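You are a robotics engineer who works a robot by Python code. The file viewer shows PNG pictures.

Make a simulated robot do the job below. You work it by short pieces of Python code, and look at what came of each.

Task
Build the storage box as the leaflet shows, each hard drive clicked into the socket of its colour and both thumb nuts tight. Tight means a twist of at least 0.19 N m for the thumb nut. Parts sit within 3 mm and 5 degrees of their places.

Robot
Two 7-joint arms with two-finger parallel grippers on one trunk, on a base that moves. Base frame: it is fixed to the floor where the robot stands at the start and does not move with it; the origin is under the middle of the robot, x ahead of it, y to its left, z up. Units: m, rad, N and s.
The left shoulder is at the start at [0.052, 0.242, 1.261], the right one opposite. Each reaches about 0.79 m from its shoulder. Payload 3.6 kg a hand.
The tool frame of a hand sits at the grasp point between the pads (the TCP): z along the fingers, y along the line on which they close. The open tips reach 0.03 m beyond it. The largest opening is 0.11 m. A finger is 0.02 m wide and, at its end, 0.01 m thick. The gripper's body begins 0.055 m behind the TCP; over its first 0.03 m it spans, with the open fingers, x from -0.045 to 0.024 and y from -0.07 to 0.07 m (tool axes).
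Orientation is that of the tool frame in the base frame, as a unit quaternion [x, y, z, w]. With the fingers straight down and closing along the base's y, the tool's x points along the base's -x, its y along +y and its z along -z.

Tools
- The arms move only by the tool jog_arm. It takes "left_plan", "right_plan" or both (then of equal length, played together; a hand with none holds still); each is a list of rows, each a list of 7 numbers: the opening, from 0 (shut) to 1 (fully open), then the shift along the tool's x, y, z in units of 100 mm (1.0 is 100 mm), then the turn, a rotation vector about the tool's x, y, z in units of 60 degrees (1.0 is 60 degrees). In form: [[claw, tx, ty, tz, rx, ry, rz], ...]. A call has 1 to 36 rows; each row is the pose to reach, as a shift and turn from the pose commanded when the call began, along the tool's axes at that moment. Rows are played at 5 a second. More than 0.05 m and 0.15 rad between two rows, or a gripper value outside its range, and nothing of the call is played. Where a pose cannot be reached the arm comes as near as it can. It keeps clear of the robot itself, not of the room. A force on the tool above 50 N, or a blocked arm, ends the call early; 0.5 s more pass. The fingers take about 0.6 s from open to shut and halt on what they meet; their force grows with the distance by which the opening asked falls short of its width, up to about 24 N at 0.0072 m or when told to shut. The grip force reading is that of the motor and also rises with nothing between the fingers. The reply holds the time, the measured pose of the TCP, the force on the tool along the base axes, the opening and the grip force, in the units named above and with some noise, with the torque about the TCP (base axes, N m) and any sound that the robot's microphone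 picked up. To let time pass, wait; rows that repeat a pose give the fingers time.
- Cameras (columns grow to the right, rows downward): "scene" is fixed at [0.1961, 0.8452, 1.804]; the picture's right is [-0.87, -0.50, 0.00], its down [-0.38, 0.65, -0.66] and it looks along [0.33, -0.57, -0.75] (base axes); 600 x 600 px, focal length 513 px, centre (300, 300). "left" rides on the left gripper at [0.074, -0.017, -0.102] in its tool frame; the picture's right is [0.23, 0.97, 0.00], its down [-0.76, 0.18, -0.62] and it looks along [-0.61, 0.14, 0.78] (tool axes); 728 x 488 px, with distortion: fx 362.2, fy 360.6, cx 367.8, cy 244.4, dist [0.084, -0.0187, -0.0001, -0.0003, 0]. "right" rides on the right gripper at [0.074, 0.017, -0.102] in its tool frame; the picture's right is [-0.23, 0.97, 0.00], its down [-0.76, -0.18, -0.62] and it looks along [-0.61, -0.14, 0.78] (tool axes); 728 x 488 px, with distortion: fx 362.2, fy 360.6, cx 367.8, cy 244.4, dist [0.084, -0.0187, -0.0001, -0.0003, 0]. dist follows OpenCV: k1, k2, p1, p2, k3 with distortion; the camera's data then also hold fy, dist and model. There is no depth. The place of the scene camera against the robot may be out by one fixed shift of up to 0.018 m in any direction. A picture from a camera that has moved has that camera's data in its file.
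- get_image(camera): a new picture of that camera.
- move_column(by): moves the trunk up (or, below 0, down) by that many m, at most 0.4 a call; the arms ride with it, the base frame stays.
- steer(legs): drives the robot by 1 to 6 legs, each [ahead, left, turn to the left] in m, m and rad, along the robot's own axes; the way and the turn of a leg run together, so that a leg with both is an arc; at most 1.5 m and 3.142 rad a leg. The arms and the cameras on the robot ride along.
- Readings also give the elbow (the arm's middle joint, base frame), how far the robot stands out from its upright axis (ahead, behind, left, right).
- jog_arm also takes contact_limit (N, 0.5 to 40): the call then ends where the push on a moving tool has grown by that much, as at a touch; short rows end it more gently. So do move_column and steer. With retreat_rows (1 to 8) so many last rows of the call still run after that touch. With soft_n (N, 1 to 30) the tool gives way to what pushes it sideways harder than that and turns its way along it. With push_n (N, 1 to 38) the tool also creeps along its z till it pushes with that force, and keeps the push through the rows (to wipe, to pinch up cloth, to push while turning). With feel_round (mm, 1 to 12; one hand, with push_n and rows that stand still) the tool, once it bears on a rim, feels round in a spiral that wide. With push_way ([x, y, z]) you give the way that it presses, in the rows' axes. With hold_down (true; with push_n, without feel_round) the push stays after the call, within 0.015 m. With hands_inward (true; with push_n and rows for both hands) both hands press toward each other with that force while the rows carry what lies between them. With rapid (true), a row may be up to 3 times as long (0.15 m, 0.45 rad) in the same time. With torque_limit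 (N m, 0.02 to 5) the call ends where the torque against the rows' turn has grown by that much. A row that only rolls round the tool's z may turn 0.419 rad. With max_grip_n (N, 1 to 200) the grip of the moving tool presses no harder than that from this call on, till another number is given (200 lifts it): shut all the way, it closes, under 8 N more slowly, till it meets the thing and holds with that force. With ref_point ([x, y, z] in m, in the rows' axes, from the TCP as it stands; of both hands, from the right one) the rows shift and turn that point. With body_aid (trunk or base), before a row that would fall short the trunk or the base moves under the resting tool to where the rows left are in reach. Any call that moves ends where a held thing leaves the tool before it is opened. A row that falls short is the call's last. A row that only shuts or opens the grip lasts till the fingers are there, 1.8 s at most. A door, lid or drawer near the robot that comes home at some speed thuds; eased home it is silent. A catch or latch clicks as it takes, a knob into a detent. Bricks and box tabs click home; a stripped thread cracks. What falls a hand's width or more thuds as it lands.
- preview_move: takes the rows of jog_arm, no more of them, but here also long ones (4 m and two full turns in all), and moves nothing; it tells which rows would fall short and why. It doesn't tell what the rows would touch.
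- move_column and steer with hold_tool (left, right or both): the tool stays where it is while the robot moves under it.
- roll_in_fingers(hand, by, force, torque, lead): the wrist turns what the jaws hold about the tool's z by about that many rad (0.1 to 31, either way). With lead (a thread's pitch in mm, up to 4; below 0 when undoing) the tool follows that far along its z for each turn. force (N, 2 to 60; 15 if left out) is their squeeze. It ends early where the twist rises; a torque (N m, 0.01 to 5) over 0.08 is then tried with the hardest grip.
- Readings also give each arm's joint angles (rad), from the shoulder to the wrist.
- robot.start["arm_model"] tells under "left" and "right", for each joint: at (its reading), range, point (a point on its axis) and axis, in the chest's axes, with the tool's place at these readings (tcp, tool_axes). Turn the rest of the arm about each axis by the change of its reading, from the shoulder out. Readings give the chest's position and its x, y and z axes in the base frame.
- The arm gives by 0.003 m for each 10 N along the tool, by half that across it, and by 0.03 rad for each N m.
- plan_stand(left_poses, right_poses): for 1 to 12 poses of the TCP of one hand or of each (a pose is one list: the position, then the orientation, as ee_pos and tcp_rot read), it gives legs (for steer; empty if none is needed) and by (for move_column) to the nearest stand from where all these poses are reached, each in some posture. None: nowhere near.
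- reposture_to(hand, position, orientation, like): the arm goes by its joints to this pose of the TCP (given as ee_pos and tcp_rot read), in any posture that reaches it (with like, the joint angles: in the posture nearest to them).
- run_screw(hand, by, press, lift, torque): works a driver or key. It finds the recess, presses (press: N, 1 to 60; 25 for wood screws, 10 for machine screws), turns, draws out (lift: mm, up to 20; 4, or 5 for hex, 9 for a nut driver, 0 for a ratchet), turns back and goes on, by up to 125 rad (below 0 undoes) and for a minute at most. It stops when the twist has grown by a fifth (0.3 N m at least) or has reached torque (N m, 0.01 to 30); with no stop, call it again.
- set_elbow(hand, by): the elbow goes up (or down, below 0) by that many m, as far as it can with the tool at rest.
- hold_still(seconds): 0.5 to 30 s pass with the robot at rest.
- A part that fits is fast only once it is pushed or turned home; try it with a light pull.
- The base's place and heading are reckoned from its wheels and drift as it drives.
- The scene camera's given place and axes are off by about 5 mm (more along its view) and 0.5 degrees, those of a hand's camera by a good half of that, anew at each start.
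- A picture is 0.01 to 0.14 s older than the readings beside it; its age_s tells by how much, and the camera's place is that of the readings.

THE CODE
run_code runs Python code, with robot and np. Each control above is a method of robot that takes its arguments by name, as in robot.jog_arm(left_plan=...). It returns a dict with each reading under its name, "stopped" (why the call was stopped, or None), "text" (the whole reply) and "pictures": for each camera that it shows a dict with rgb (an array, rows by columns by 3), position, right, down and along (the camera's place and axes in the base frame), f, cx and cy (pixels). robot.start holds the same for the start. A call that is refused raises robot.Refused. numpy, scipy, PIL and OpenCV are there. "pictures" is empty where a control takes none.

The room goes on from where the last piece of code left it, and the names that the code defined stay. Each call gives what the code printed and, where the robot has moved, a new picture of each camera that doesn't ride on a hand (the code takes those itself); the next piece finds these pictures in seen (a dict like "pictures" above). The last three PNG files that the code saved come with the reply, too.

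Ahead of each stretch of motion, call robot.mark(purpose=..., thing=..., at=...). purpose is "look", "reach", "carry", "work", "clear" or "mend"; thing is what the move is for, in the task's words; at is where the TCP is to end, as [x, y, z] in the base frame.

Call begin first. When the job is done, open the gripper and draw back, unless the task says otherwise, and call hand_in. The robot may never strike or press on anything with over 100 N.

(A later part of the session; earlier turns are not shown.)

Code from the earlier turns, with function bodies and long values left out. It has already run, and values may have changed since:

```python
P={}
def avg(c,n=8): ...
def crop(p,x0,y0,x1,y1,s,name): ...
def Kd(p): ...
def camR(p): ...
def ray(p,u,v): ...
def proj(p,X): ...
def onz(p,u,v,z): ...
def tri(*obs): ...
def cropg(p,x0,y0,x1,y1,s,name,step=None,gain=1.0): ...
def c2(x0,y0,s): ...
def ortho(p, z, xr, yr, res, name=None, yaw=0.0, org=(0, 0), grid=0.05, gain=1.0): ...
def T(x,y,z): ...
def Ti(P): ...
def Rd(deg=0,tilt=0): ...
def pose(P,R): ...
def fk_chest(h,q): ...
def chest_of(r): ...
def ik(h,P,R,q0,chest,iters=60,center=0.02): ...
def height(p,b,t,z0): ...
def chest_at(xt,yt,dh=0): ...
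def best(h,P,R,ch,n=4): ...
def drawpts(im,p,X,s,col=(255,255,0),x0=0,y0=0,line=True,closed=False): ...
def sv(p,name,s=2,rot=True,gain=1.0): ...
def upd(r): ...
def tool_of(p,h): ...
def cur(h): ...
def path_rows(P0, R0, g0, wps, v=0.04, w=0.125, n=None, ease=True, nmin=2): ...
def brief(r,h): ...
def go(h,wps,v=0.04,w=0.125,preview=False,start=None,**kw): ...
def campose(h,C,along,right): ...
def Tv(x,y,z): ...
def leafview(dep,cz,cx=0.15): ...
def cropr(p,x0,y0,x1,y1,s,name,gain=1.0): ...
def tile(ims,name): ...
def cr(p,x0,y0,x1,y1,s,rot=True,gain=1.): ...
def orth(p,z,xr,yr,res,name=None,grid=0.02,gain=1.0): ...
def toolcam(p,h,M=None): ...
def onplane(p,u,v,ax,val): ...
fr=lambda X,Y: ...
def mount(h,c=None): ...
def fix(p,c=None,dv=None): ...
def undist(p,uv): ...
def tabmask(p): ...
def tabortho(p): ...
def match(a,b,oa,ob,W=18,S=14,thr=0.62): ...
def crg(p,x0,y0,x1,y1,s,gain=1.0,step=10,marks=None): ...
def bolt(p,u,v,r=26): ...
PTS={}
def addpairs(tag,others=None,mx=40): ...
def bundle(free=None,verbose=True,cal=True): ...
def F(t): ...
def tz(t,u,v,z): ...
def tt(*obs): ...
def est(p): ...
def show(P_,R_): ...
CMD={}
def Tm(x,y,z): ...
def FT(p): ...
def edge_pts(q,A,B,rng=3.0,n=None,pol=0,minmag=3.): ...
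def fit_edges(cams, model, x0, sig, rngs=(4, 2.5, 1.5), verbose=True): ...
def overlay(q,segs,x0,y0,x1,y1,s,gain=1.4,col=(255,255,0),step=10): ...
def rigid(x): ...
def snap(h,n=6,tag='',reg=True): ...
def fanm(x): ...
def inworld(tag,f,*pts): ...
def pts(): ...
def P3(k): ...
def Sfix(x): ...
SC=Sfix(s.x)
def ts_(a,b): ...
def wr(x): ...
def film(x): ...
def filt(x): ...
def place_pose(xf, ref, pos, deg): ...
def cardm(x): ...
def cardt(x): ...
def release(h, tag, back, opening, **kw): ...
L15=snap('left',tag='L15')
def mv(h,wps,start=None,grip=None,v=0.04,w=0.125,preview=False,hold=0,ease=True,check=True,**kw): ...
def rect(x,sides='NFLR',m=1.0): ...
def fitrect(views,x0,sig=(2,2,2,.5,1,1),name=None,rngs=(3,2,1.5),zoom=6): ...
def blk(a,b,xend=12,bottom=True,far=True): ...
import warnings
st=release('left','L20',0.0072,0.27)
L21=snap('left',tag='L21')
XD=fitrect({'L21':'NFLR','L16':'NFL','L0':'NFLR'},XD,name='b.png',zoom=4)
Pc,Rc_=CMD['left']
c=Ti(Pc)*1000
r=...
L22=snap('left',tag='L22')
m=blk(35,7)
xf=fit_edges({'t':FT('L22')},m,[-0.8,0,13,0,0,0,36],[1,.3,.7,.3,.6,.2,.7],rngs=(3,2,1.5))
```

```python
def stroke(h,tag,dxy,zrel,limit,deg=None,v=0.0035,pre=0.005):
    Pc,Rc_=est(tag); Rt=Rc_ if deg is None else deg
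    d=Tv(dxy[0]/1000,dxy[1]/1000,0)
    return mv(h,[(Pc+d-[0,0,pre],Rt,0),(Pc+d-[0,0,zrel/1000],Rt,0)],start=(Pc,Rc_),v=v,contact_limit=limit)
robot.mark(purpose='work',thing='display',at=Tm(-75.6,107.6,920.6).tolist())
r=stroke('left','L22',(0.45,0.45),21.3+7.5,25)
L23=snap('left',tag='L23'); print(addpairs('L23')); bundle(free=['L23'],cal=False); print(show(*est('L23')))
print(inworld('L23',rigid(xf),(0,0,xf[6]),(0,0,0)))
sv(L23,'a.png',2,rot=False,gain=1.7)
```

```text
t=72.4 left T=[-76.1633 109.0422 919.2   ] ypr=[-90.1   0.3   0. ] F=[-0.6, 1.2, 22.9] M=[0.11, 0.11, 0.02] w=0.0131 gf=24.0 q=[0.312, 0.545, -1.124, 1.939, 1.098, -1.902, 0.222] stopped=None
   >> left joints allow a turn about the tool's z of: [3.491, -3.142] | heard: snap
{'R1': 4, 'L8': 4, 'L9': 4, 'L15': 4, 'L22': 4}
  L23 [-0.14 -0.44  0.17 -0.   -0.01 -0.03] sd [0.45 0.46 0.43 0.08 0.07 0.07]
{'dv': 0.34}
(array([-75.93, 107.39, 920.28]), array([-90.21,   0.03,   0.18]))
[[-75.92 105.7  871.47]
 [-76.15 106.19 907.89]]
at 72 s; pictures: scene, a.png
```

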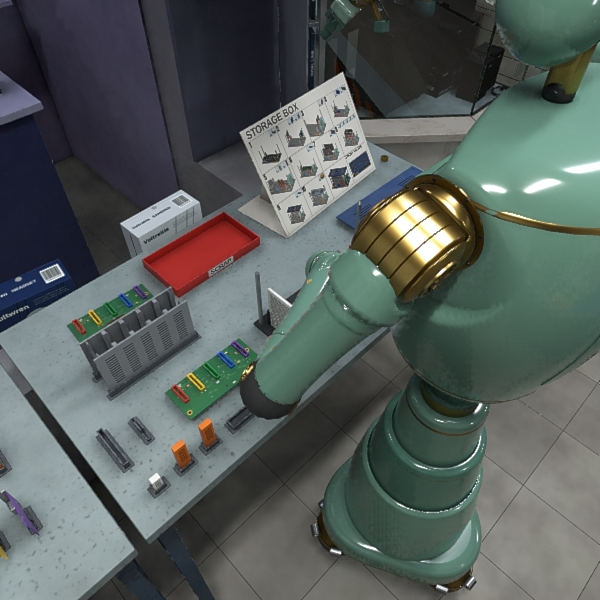

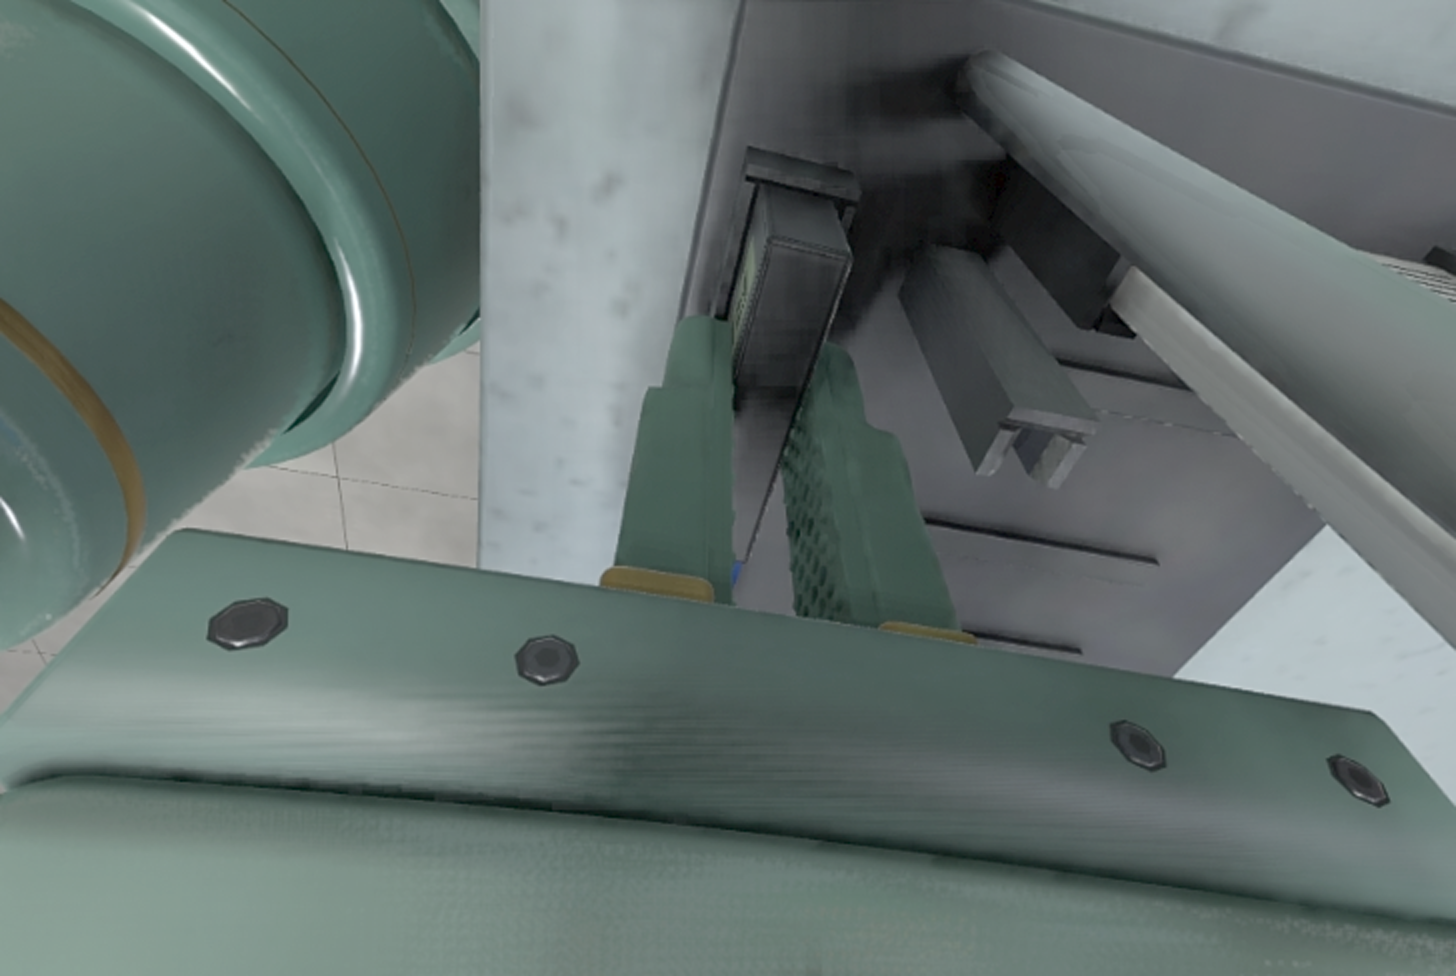

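```python
def scene_in_tool(t,Rt,S=None):
    S=S or SC; q=dict(S); Rc=Rt.inv().as_matrix()@camR(S); q['position']=Rt.inv().apply(S['position']-t); q['right'],q['down'],q['along']=Rc.T; return q
def boxsegs(x0,x1,y0,y1,z0,z1):
    V=lambda i,j,k:np.array([(x0,x1)[i],(y0,y1)[j],(z0,z1)[k]])/1000
    return [(V(0,j,k),V(1,j,k)) for j in(0,1) for k in(0,1)]+[(V(i,0,k),V(i,1,k)) for i in(0,1) for k in(0,1)]+[(V(i,j,0),V(i,j,1)) for i in(0,1) for j in(0,1)]
ims=[]
for h,bb in (('left',(315,255,455,390)),('right',(435,170,550,285))):
    q=scene_in_tool(*tool_of(P[h],h))
    sg=boxsegs(-24,24,-53,53,-100,-56)+boxsegs(-10,10,55,65,0,30)+[s+(0,(255,0,0)) for s in boxsegs(-45,-24,-20,20,-110,-70)]
    ims.append(overlay(q,sg,*bb,7,1.3))
tile(ims,'a.png')
```

```text
at 72 s; pictures: a.png
```

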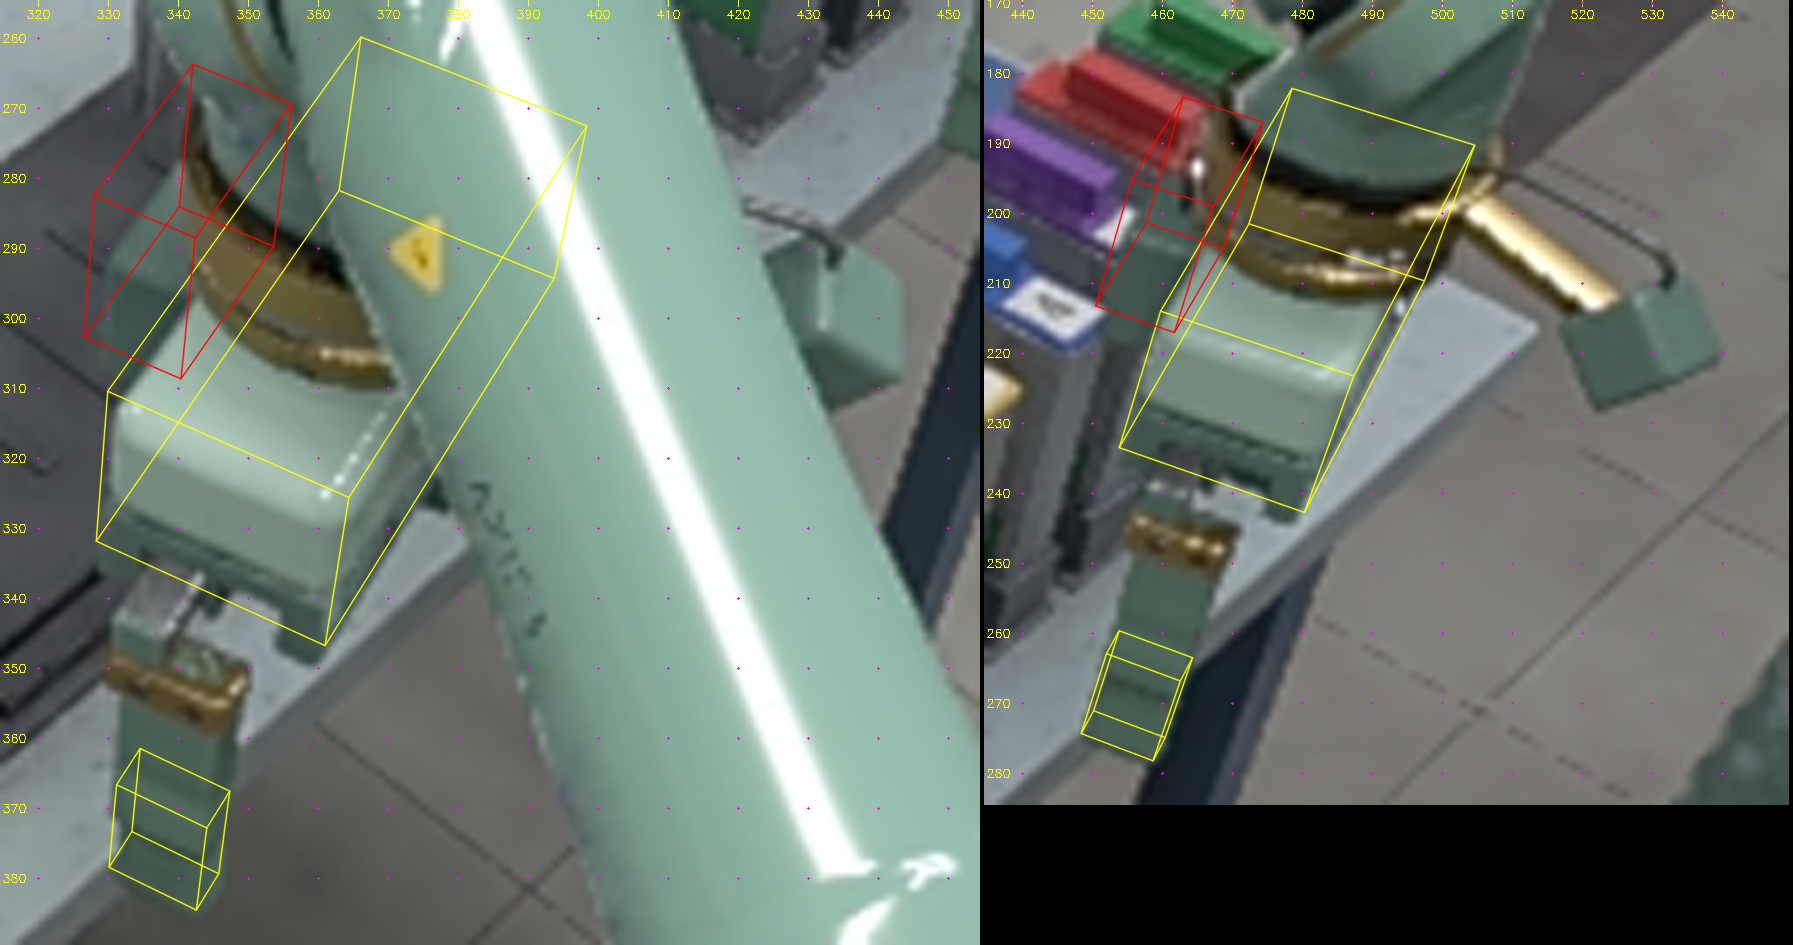

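```python
robot.mark(purpose='clear',thing='display',at=Tm(-75.6,107,960).tolist())
st=release('left','L23',0.0078,0.25)
RW=Rd(-90.2,18); zd=RW.apply([0,0,1])
def wgrip(x,y,top): return Tm(x,y,top-10)-0.0205*zd
robot.mark(purpose='reach',thing='white sensor',at=wgrip(-76.8,550.3,904.6).tolist())
r=mv('left',[(Tm(-76,107,960),Rd(-90.2),0.25),(Tm(-86,120,1012),Rd(-90.2),0.25),(Tm(-92,190,1026),Rd(-90.2),0.25),(Tm(-82,420,1020),Rd(-90.2,10),0.25),(Tm(-77,545,990),RW,0.25),(wgrip(-76.8,550.3,904.6)+[0,0,0.04],RW,0.25)],start=st,v=0.044)
L24=snap('left',tag='L24'); sv(L24,'a.png',2,rot=False,gain=1.2)
print(addpairs('L24')); bundle(free=['L24'],cal=False); print(show(*est('L24')))
XW=fitrect({'L24':'NFLR','L0':'NFLR'},[-76.8,550.3,904.6,-0.2,6,9],name='b.png',zoom=8)
```

```text
t=73.2 left T=[-76.1078 108.4364 919.8   ] ypr=[-90.1   0.3   0. ] F=[-0.3, 0.7, -0.1] M=[0.01, -0.02, 0.0] w=0.028 gf=0.0 q=[0.311, 0.548, -1.124, 1.946, 1.1, -1.906, 0.227] stopped=None
   >> left joints allow a turn about the tool's z of: [3.491, -3.142]
t=76.5 left T=[-74.7778 558.9192 954.7   ] ypr=[-90.4 -18.   -0. ] F=[0.1, -0.2, -0.3] M=[0.06, -0.03, 0.02] w=0.028 gf=0.0 q=[0.028, 1.459, -0.838, 1.285, 2.393, -1.012, -1.838] stopped=None
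   >> left joints allow a turn about the tool's z of: [1.222, -4.887]
{'L1': 27, 'L1b': 27, 'L6': 21, 'L7': 21, 'L8': 10, 'L9': 8, 'L10': 18, 'L11': 18}
  L24 [-0.53  0.01  1.81 -0.19  0.11 -0.01] sd [0.2  0.25 0.29 0.04 0.05 0.04]
{'dv': 1.57}
(array([-76.36, 558.76, 956.36]), array([-90.22, -18.33,  -0.1 ]))
fit [-77.04 551.   904.25  -0.28   5.71   8.75] sd [0.06 0.13 0.15 0.41 0.06 0.07] 
  res [(7, -0.06), (9, 0.07), (7, -0.03), (6, 0.03), (3, 0.18), (3, -0.37), (3, 0.1), (3, -0.14)]
at 77 s; pictures: scene, a.png, b.png
```

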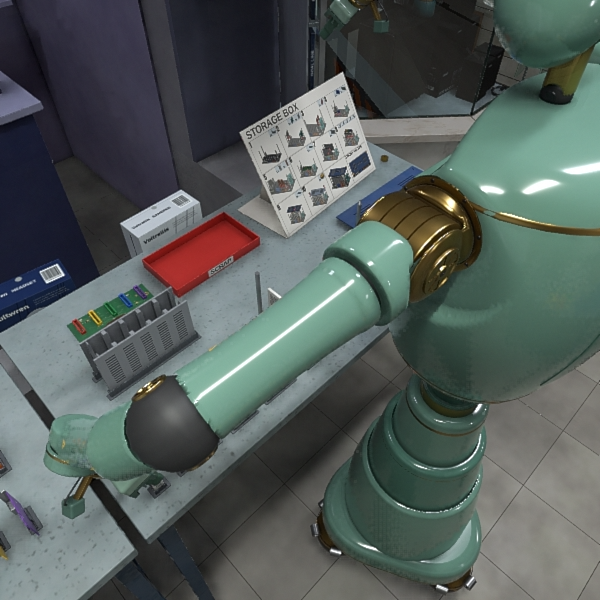

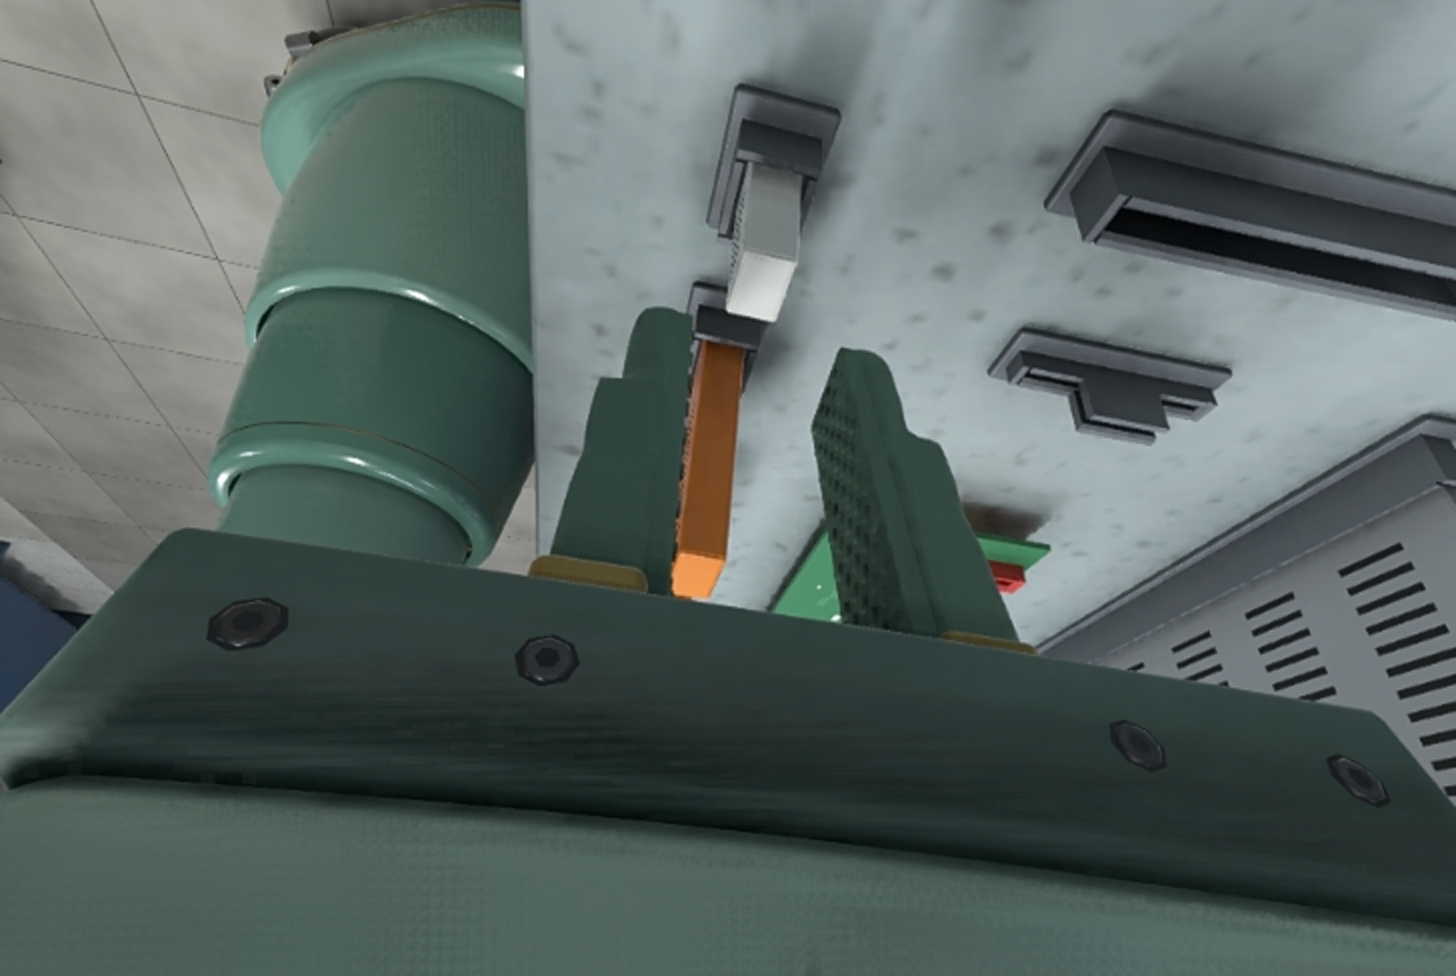

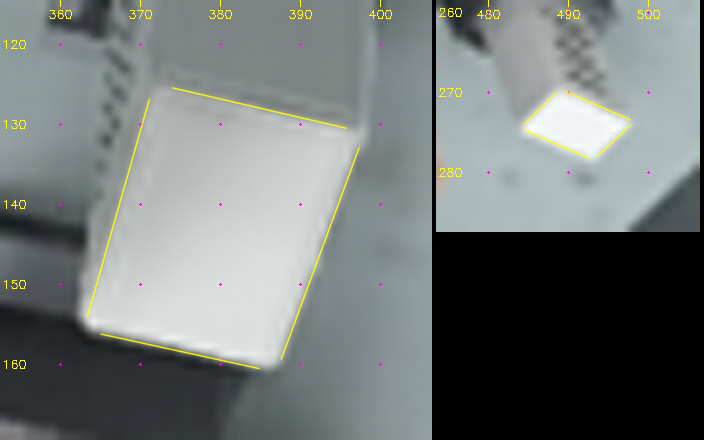

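```python
G=wgrip(-77.0,551.0,904.0)
r=mv('left',[(G+[0,0,0.02],RW,0.24),(G,RW,0.22)],start=est('L24'),grip=0.0,v=0.025)
assert 0.009<r['left_width']<0.014
L25=snap('left',tag='L25'); addpairs('L25'); bundle(free=['L25'],cal=False); print(show(*est('L25')))
c=Ti(G)*1000; H_=Ti(wgrip(-76,-124.8,935))*1000
robot.mark(purpose='carry',thing='white sensor',at=wgrip(-76,-124.8,912.5).tolist())
r=mv('left',[(Tm(c[0],c[1],c[2]+10),RW,0),(Tm(c[0],c[1],c[2]+45),RW,0),(Tm(-82,500,1020),RW,0),(Tm(-92,300,1030),RW,0),(Tm(-92,100,1030),RW,0),(Tm(-80,-70,1005),RW,0),(Tm(-76,H_[1]+2,975),RW,0),(Tm(*H_),RW,0)],v=0.044)
L26=snap('left',tag='L26'); print(addpairs('L26')); bundle(free=['L26'],cal=False); print(show(*est('L26')))
sv(L26,'a.png',2,rot=False,gain=1.2)
tile([crg(L26,330,80,430,230,8,1.0),crg(L25,330,80,430,230,8,1.0)],'b.png')
```

```text
t=78.0 left T=[-75.7006 556.9196 911.4   ] ypr=[-90.4 -17.7   0.2] F=[0.3, -1.0, -0.5] M=[-0.04, -0.01, 0.01] w=0.0108 gf=24.1 q=[0.056, 1.318, -0.833, 1.147, 2.321, -1.021, -1.871] stopped=None
   >> left joints allow a turn about the tool's z of: [1.222, -5.061]
  L25 [ 0.15 -0.79  1.47 -0.08 -0.01 -0.  ] sd [0.15 0.26 0.24 0.04 0.04 0.04]
{'dv': 1.06}
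(array([-77.57, 556.9 , 912.91]), array([-90.34, -17.97,   0.21]))
t=82.5 left T=[ -74.234  -118.2066  940.    ] ypr=[-90.5 -17.7   0.4] F=[0.4, 0.5, -0.4] M=[0.0, 0.04, 0.01] w=0.0108 gf=24.0 q=[0.393, 0.035, -1.192, 1.58, 0.951, -1.662, 0.18] stopped=None
   >> left joints allow a turn about the tool's z of: [4.014, -0.873]
{}
  L26 [0. 0. 0. 0. 0. 0.] sd [0.7  0.7  0.7  0.08 0.08 0.08]
{'dv': 0.0}
(array([ -74.91, -118.34,  938.7 ]), array([-90.38, -17.82,   0.19]))
at 82 s; pictures: scene, a.png, b.png
```

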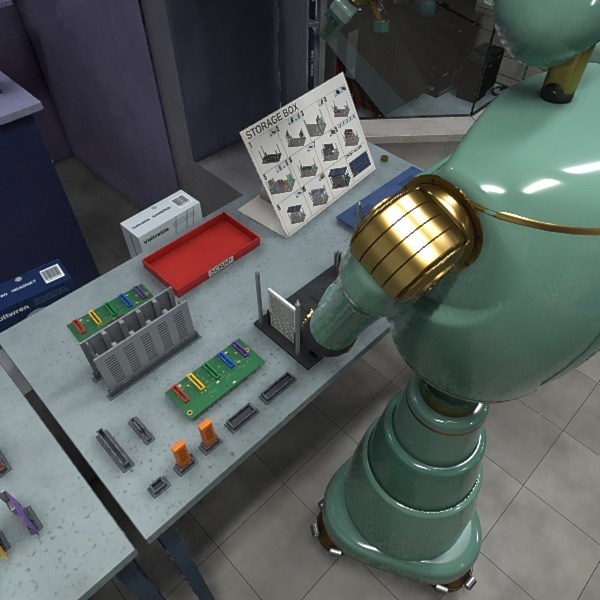

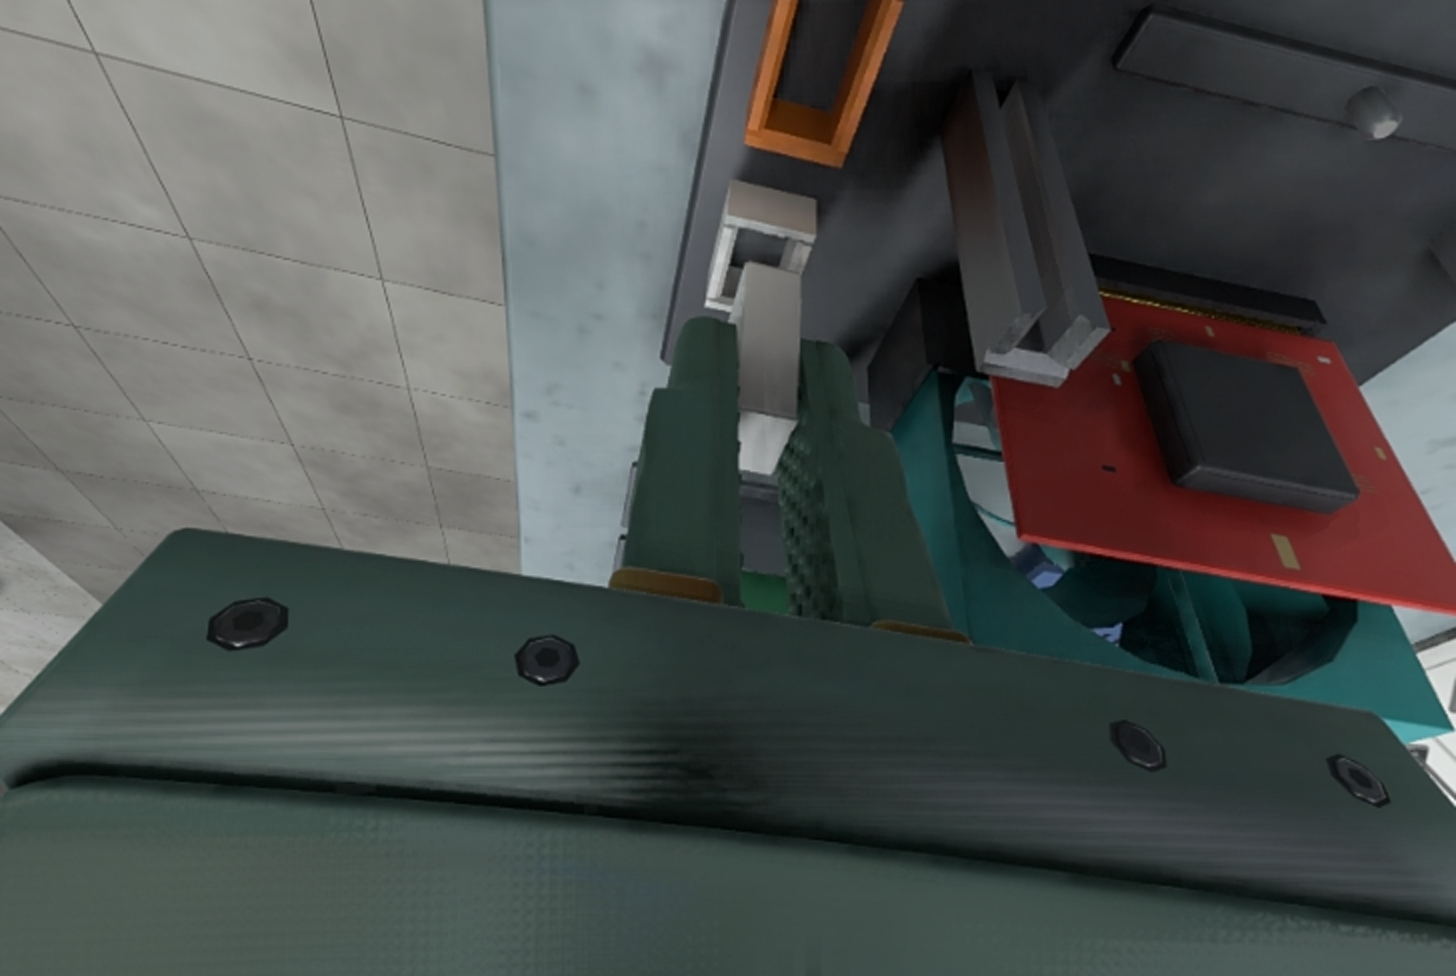

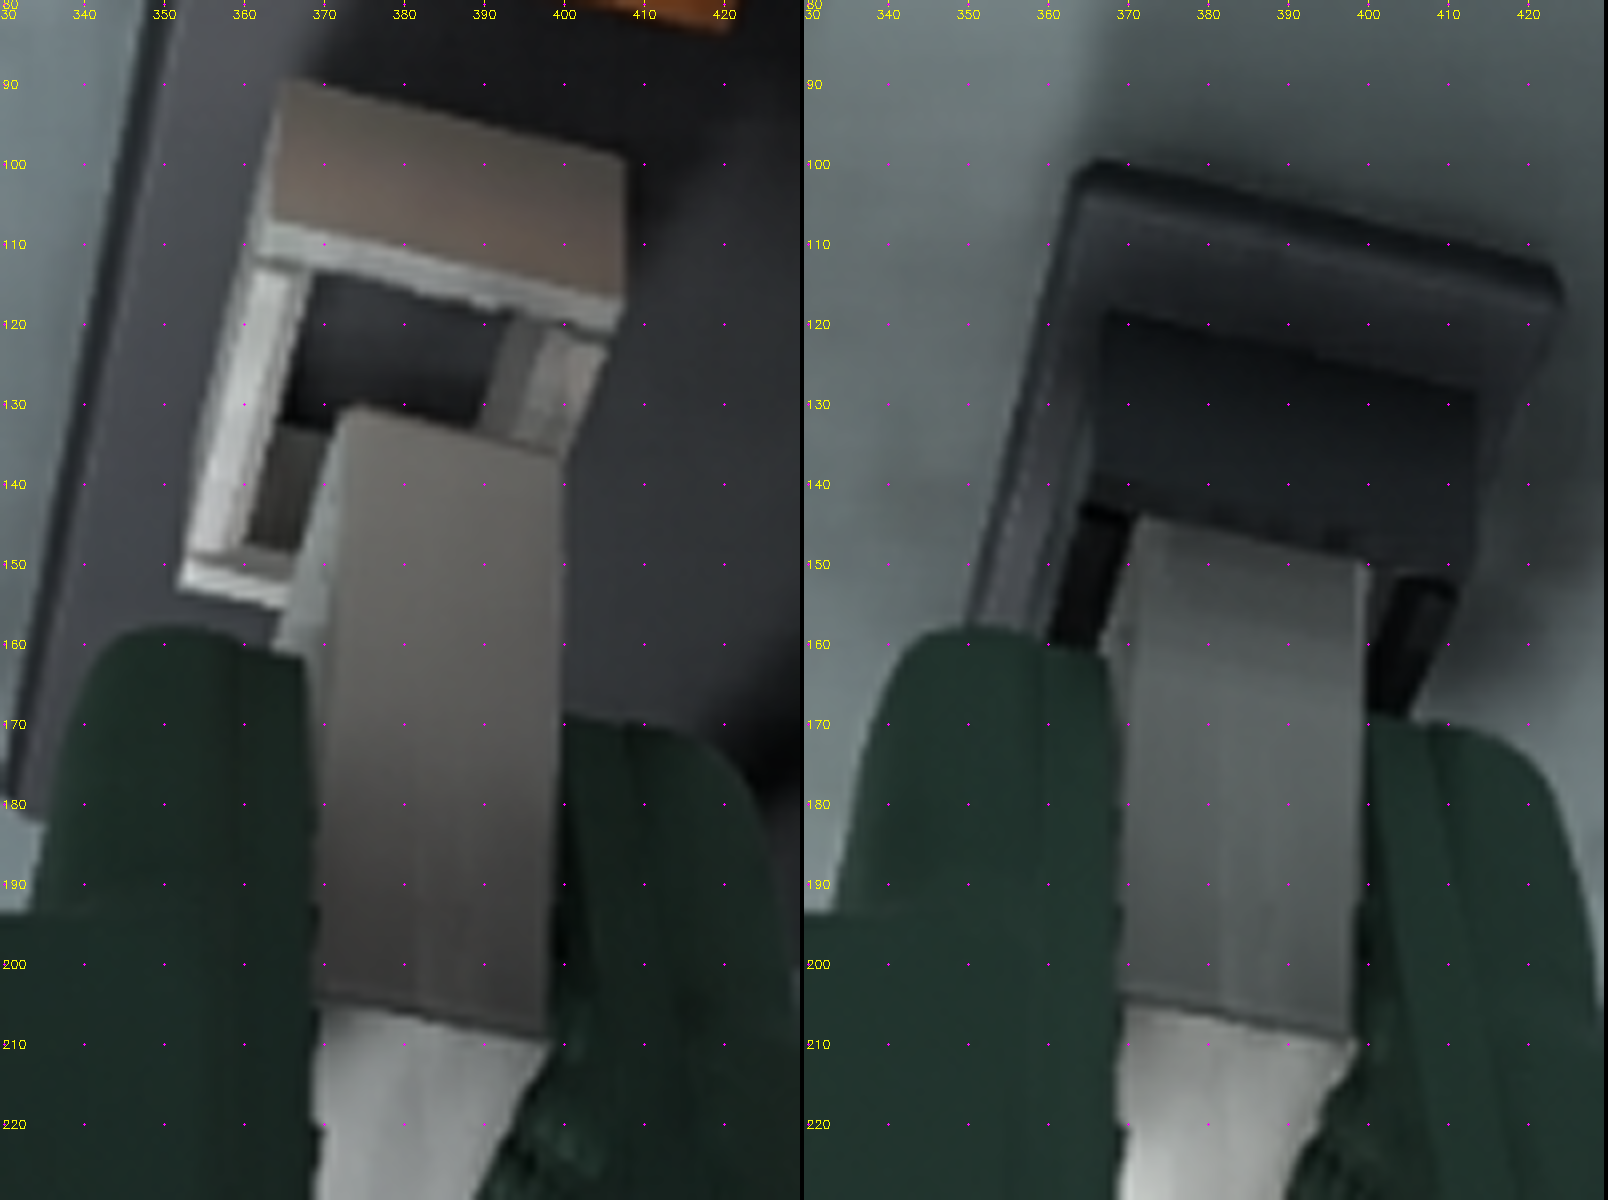

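```python
tile([crg(L26,660,30,715,80,12,1.5),crg(L26,480,145,565,200,10,1.5),crg(L26,365,45,435,90,10,1.2)],'a.png')
tile([crg(L15,120,160,220,250,10,1.2),crg(L15,230,100,280,150,10,1.2)],'b.png')
```

```text
at 82 s; pictures: b.png
```

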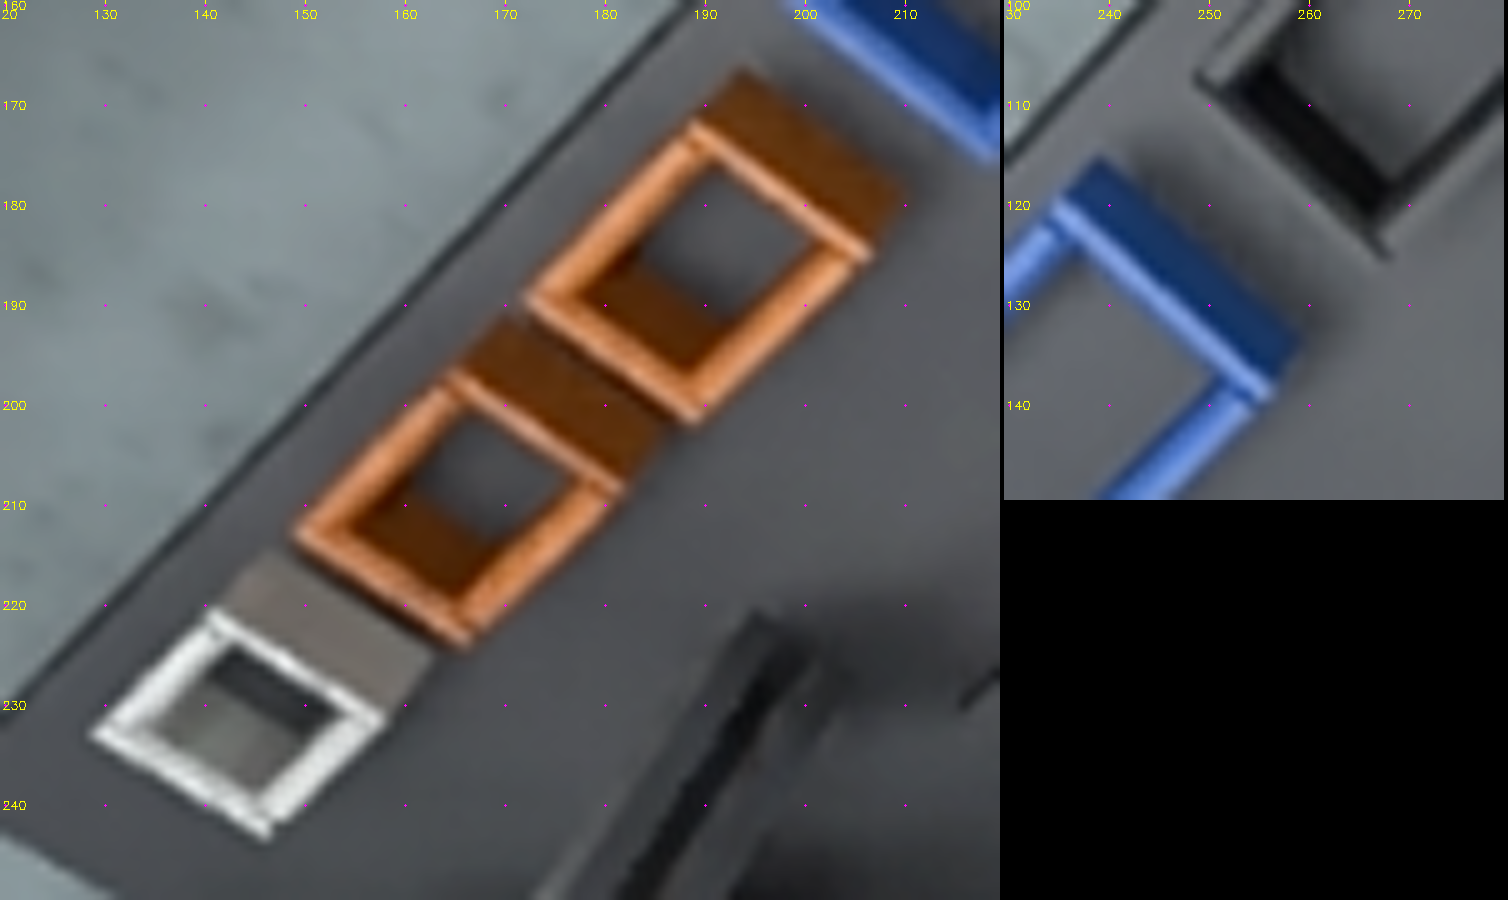

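View /workdir/runs/start0/a.png

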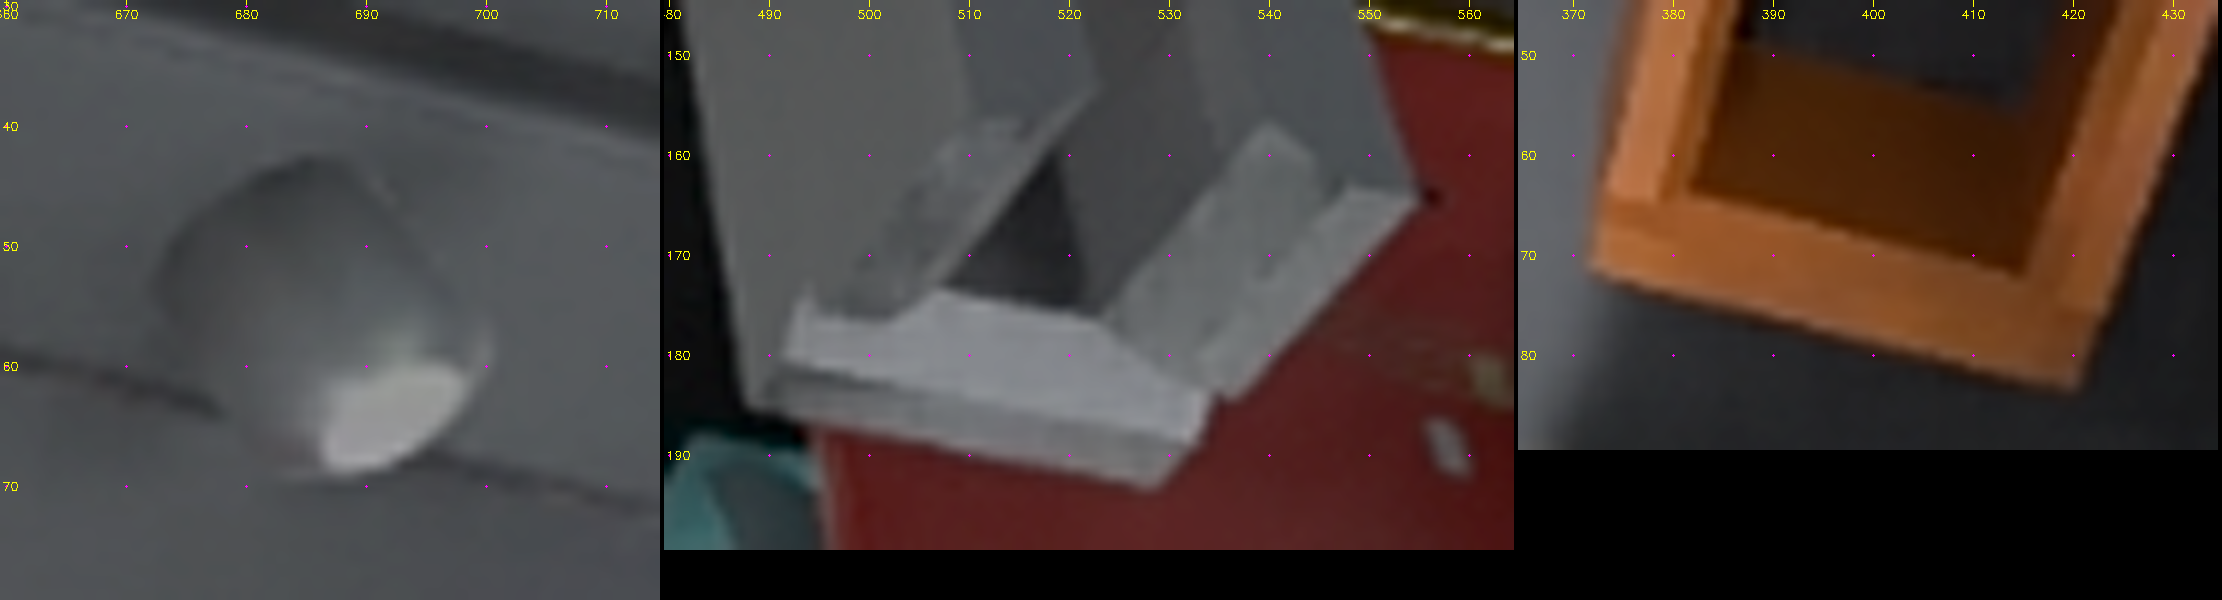

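```python
PTS['pinR']['L26']=(692.3,64.3); PTS['wFR2']['L26']=(528.9,193.6); PTS['wFR4']['L26']=(555.0,164.6); PTS['wFR1']['L26']=(487.8,185.3)
PTS['sW1']={'R1':(205,69.3),'L15':(141,219.8),'L26':(362.5,106.3)}
PTS['sW2']={'R1':(217,92.3),'L15':(158.3,231),'L26':(407.7,117.3)}
PTS['sW3']={'R1':(179,77.8),'L15':(128.2,232.8),'L26':(351.5,153)}
PTS['sO3']={'R1':(219.3,65.2),'L15':(148.3,213),'L26':(371.3,71.5)}
PTS['sO4']={'R1':(231.6,88.5),'L15':(166,224.7),'L26':(420.3,83.8)}
bundle()
for k in ('pinR','wFR2','sW1','sW2','sW3','sO3','sO4'): print(k,*tt(*[(t,*uv) for t,uv in PTS[k].items()]))
print(show(*est('L26')))
# part frame has tool-like axes; hand leans 18 deg
def wsm(x):
    f=rigid(x); a,b,H=9,6,x[6]
    return {'t':[(f(a,-b+1,.2),f(a,b-1,.2)),(f(a,b,12),f(a,b,H-2)),(f(a,-b+1,H),f(a,b-1,H)),(f(a-1,-b,H),f(-a+4,-b,H)),(f(-a,-1,.2),f(-a,b-1,.2))]}
P25,R25=est('L25'); Rp=R25.inv()*Rd(-90.2); t0=R25.inv().apply(Tm(-77.0,551,903.8)-P25)*1000
x0=np.r_[t0,np.degrees(Rp.as_rotvec()),40.4]; x0[1]=0; print(x0)
xf=fit_edges({'t':FT('L26')},wsm,x0,[.6,.3,.6,.3,.5,.2,.6],rngs=(3,2,1.5))
tile([overlay(FT('L26'),wsm(xf)['t'],340,110,420,250,7,1.3)],'a.png')
print(inworld('L26',rigid(xf),(9,-6,xf[6]),(9,6,xf[6]),(0,0,xf[6]),(0,0,0)))
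```

```text
left [-3.06 -4.63  1.81 -0.45 -0.11 -0.09] sd [0.19 0.1  0.42 0.02 0.03 0.03]
right [ 1.2  -1.21 -0.89 -0.16 -0.27  0.07] sd [0.22 0.14 0.43 0.05 0.06 0.06]
zt 0.8602 sd 0.0004 g [  9.74  30.06   0.94  23.25 -64.27  45.87  25.17]
  L21 [ 0.09  0.64 -0.2   0.06  0.02  0.04] sd [0.33 0.34 0.41 0.06 0.06 0.06]
  L22 [-0.19 -1.23 -0.16  0.03  0.1  -0.05] sd [0.4  0.43 0.45 0.07 0.06 0.07]
  L23 [-0.   -0.21  0.07  0.   -0.   -0.02] sd [0.47 0.48 0.45 0.08 0.07 0.07]
  L24 [-0.18  0.23  1.43 -0.18  0.1  -0.01] sd [0.29 0.36 0.31 0.04 0.05 0.04]
  L25 [ 0.43 -0.54  1.13 -0.06 -0.03  0.01] sd [0.29 0.39 0.29 0.04 0.04 0.05]
  L26 [ 0.31 -0.6   0.59  0.01 -0.   -0.03] sd [0.28 0.33 0.31 0.08 0.07 0.07]
{('R1', 'L3'): 1.12, ('L1', 'L4'): 1.19, ('L1b', 'L4'): 1.18, ('L2', 'L4'): 1.27, ('L3', 'L4'): 1.33, 'dv': 0.76, 'grip': 0.42}
pinR [ 17.8 -69.8 885.4] [0.1, 0.2, 0.1, 0.2, 0.2, 0.1, 0.1]
wFR2 [-34.8 -92.6 935.5] [0.2, 0.1, 0.1, 0.1, 0.1]
sW1 [ -85.9 -111.5  884.1] [0.2, 0.4, 0.5]
sW2 [ -66.6 -111.7  884.4] [0.3, 0.4, 0.4]
sW3 [ -85.9 -136.7  884.8] [0.2, 0.3, 0.1]
sO3 [-85.6 -97.4 884. ] [0.1, 0.1, 0.2]
sO4 [-66.3 -96.8 885. ] [0.3, 0.1, 0.4]
(array([ -74.46, -118.84,  939.29]), array([-90.4 , -17.81,   0.19]))
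[-3.2038  0.     10.2504  0.2042 17.9442 -0.0998 40.4   ]
fit [-4.13  0.08 10.8   0.01 18.22 -0.11 39.4 ] sd [0.26 0.15 0.39 0.21 0.31 0.2  0.31] 
  res [(9, -0.19), (15, 0.11), (8, -0.03), (8, 0.1), (4, 0.26)]
[[ -80.26 -116.77  890.93]
 [ -68.26 -116.82  890.96]
 [ -74.29 -125.8   890.88]
 [ -74.4  -126.08  930.28]]
at 82 s; pictures: a.png
```

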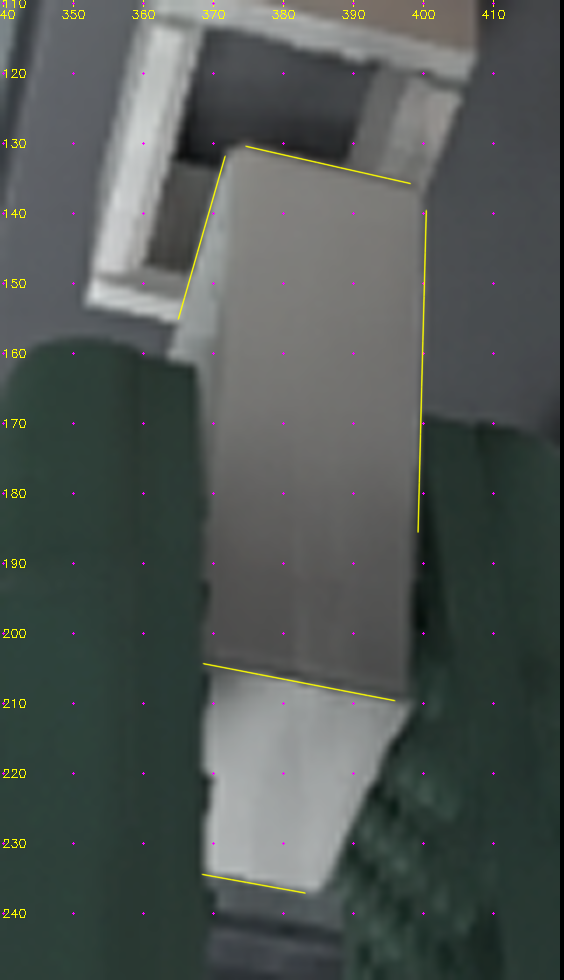

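```python
c1,c2_,c3=tz('L26',362.5,106.3,.8844),tz('L26',407.7,117.3,.8844),tz('L26',351.5,153,.8844); print(c1,c2_,c3)
sc=np.array([(c1[0]+c2_[0])/2-0.05,(c1[1]+c3[1])/2]); bc=inworld('L26',rigid(xf),(0,0,xf[6]))[0]; d=sc-bc[:2]; print(sc,d)
robot.mark(purpose='work',thing='white sensor',at=(est('L26')[0]-[0,0,0.019]).tolist())
r=stroke('left','L26',d,19+7,25,pre=0.003,v=0.003)
L27=snap('left',tag='L27'); print(show(*est('L27')))
print(inworld('L27',rigid(xf),(0,0,xf[6]),(0,0,0)))
sv(L27,'a.png',2,rot=False,gain=1.5)
```

```text
[ -85.8 -111.8  884.4] [ -66.7 -112.1  884.4] [ -85.7 -137.1  884.4]
[ -76.3  -124.45] [-2.01  1.35]
t=84.7 left T=[ -74.6985 -119.9826  918.8   ] ypr=[-90.5 -18.1   0.4] F=[0.7, 2.2, 19.2] M=[0.01, 0.0, 0.01] w=0.0108 gf=24.0 q=[0.382, 0.033, -1.206, 1.52, 0.908, -1.571, 0.127] stopped=None
   >> left joints allow a turn about the tool's z of: [3.84, -0.873] | heard: snap
(array([ -76.19, -118.59,  919.91]), array([-90.35, -18.24,   0.42]))
[[ -75.82 -125.91  871.55]
 [ -76.07 -125.89  910.95]]
at 85 s; pictures: scene, a.png
```

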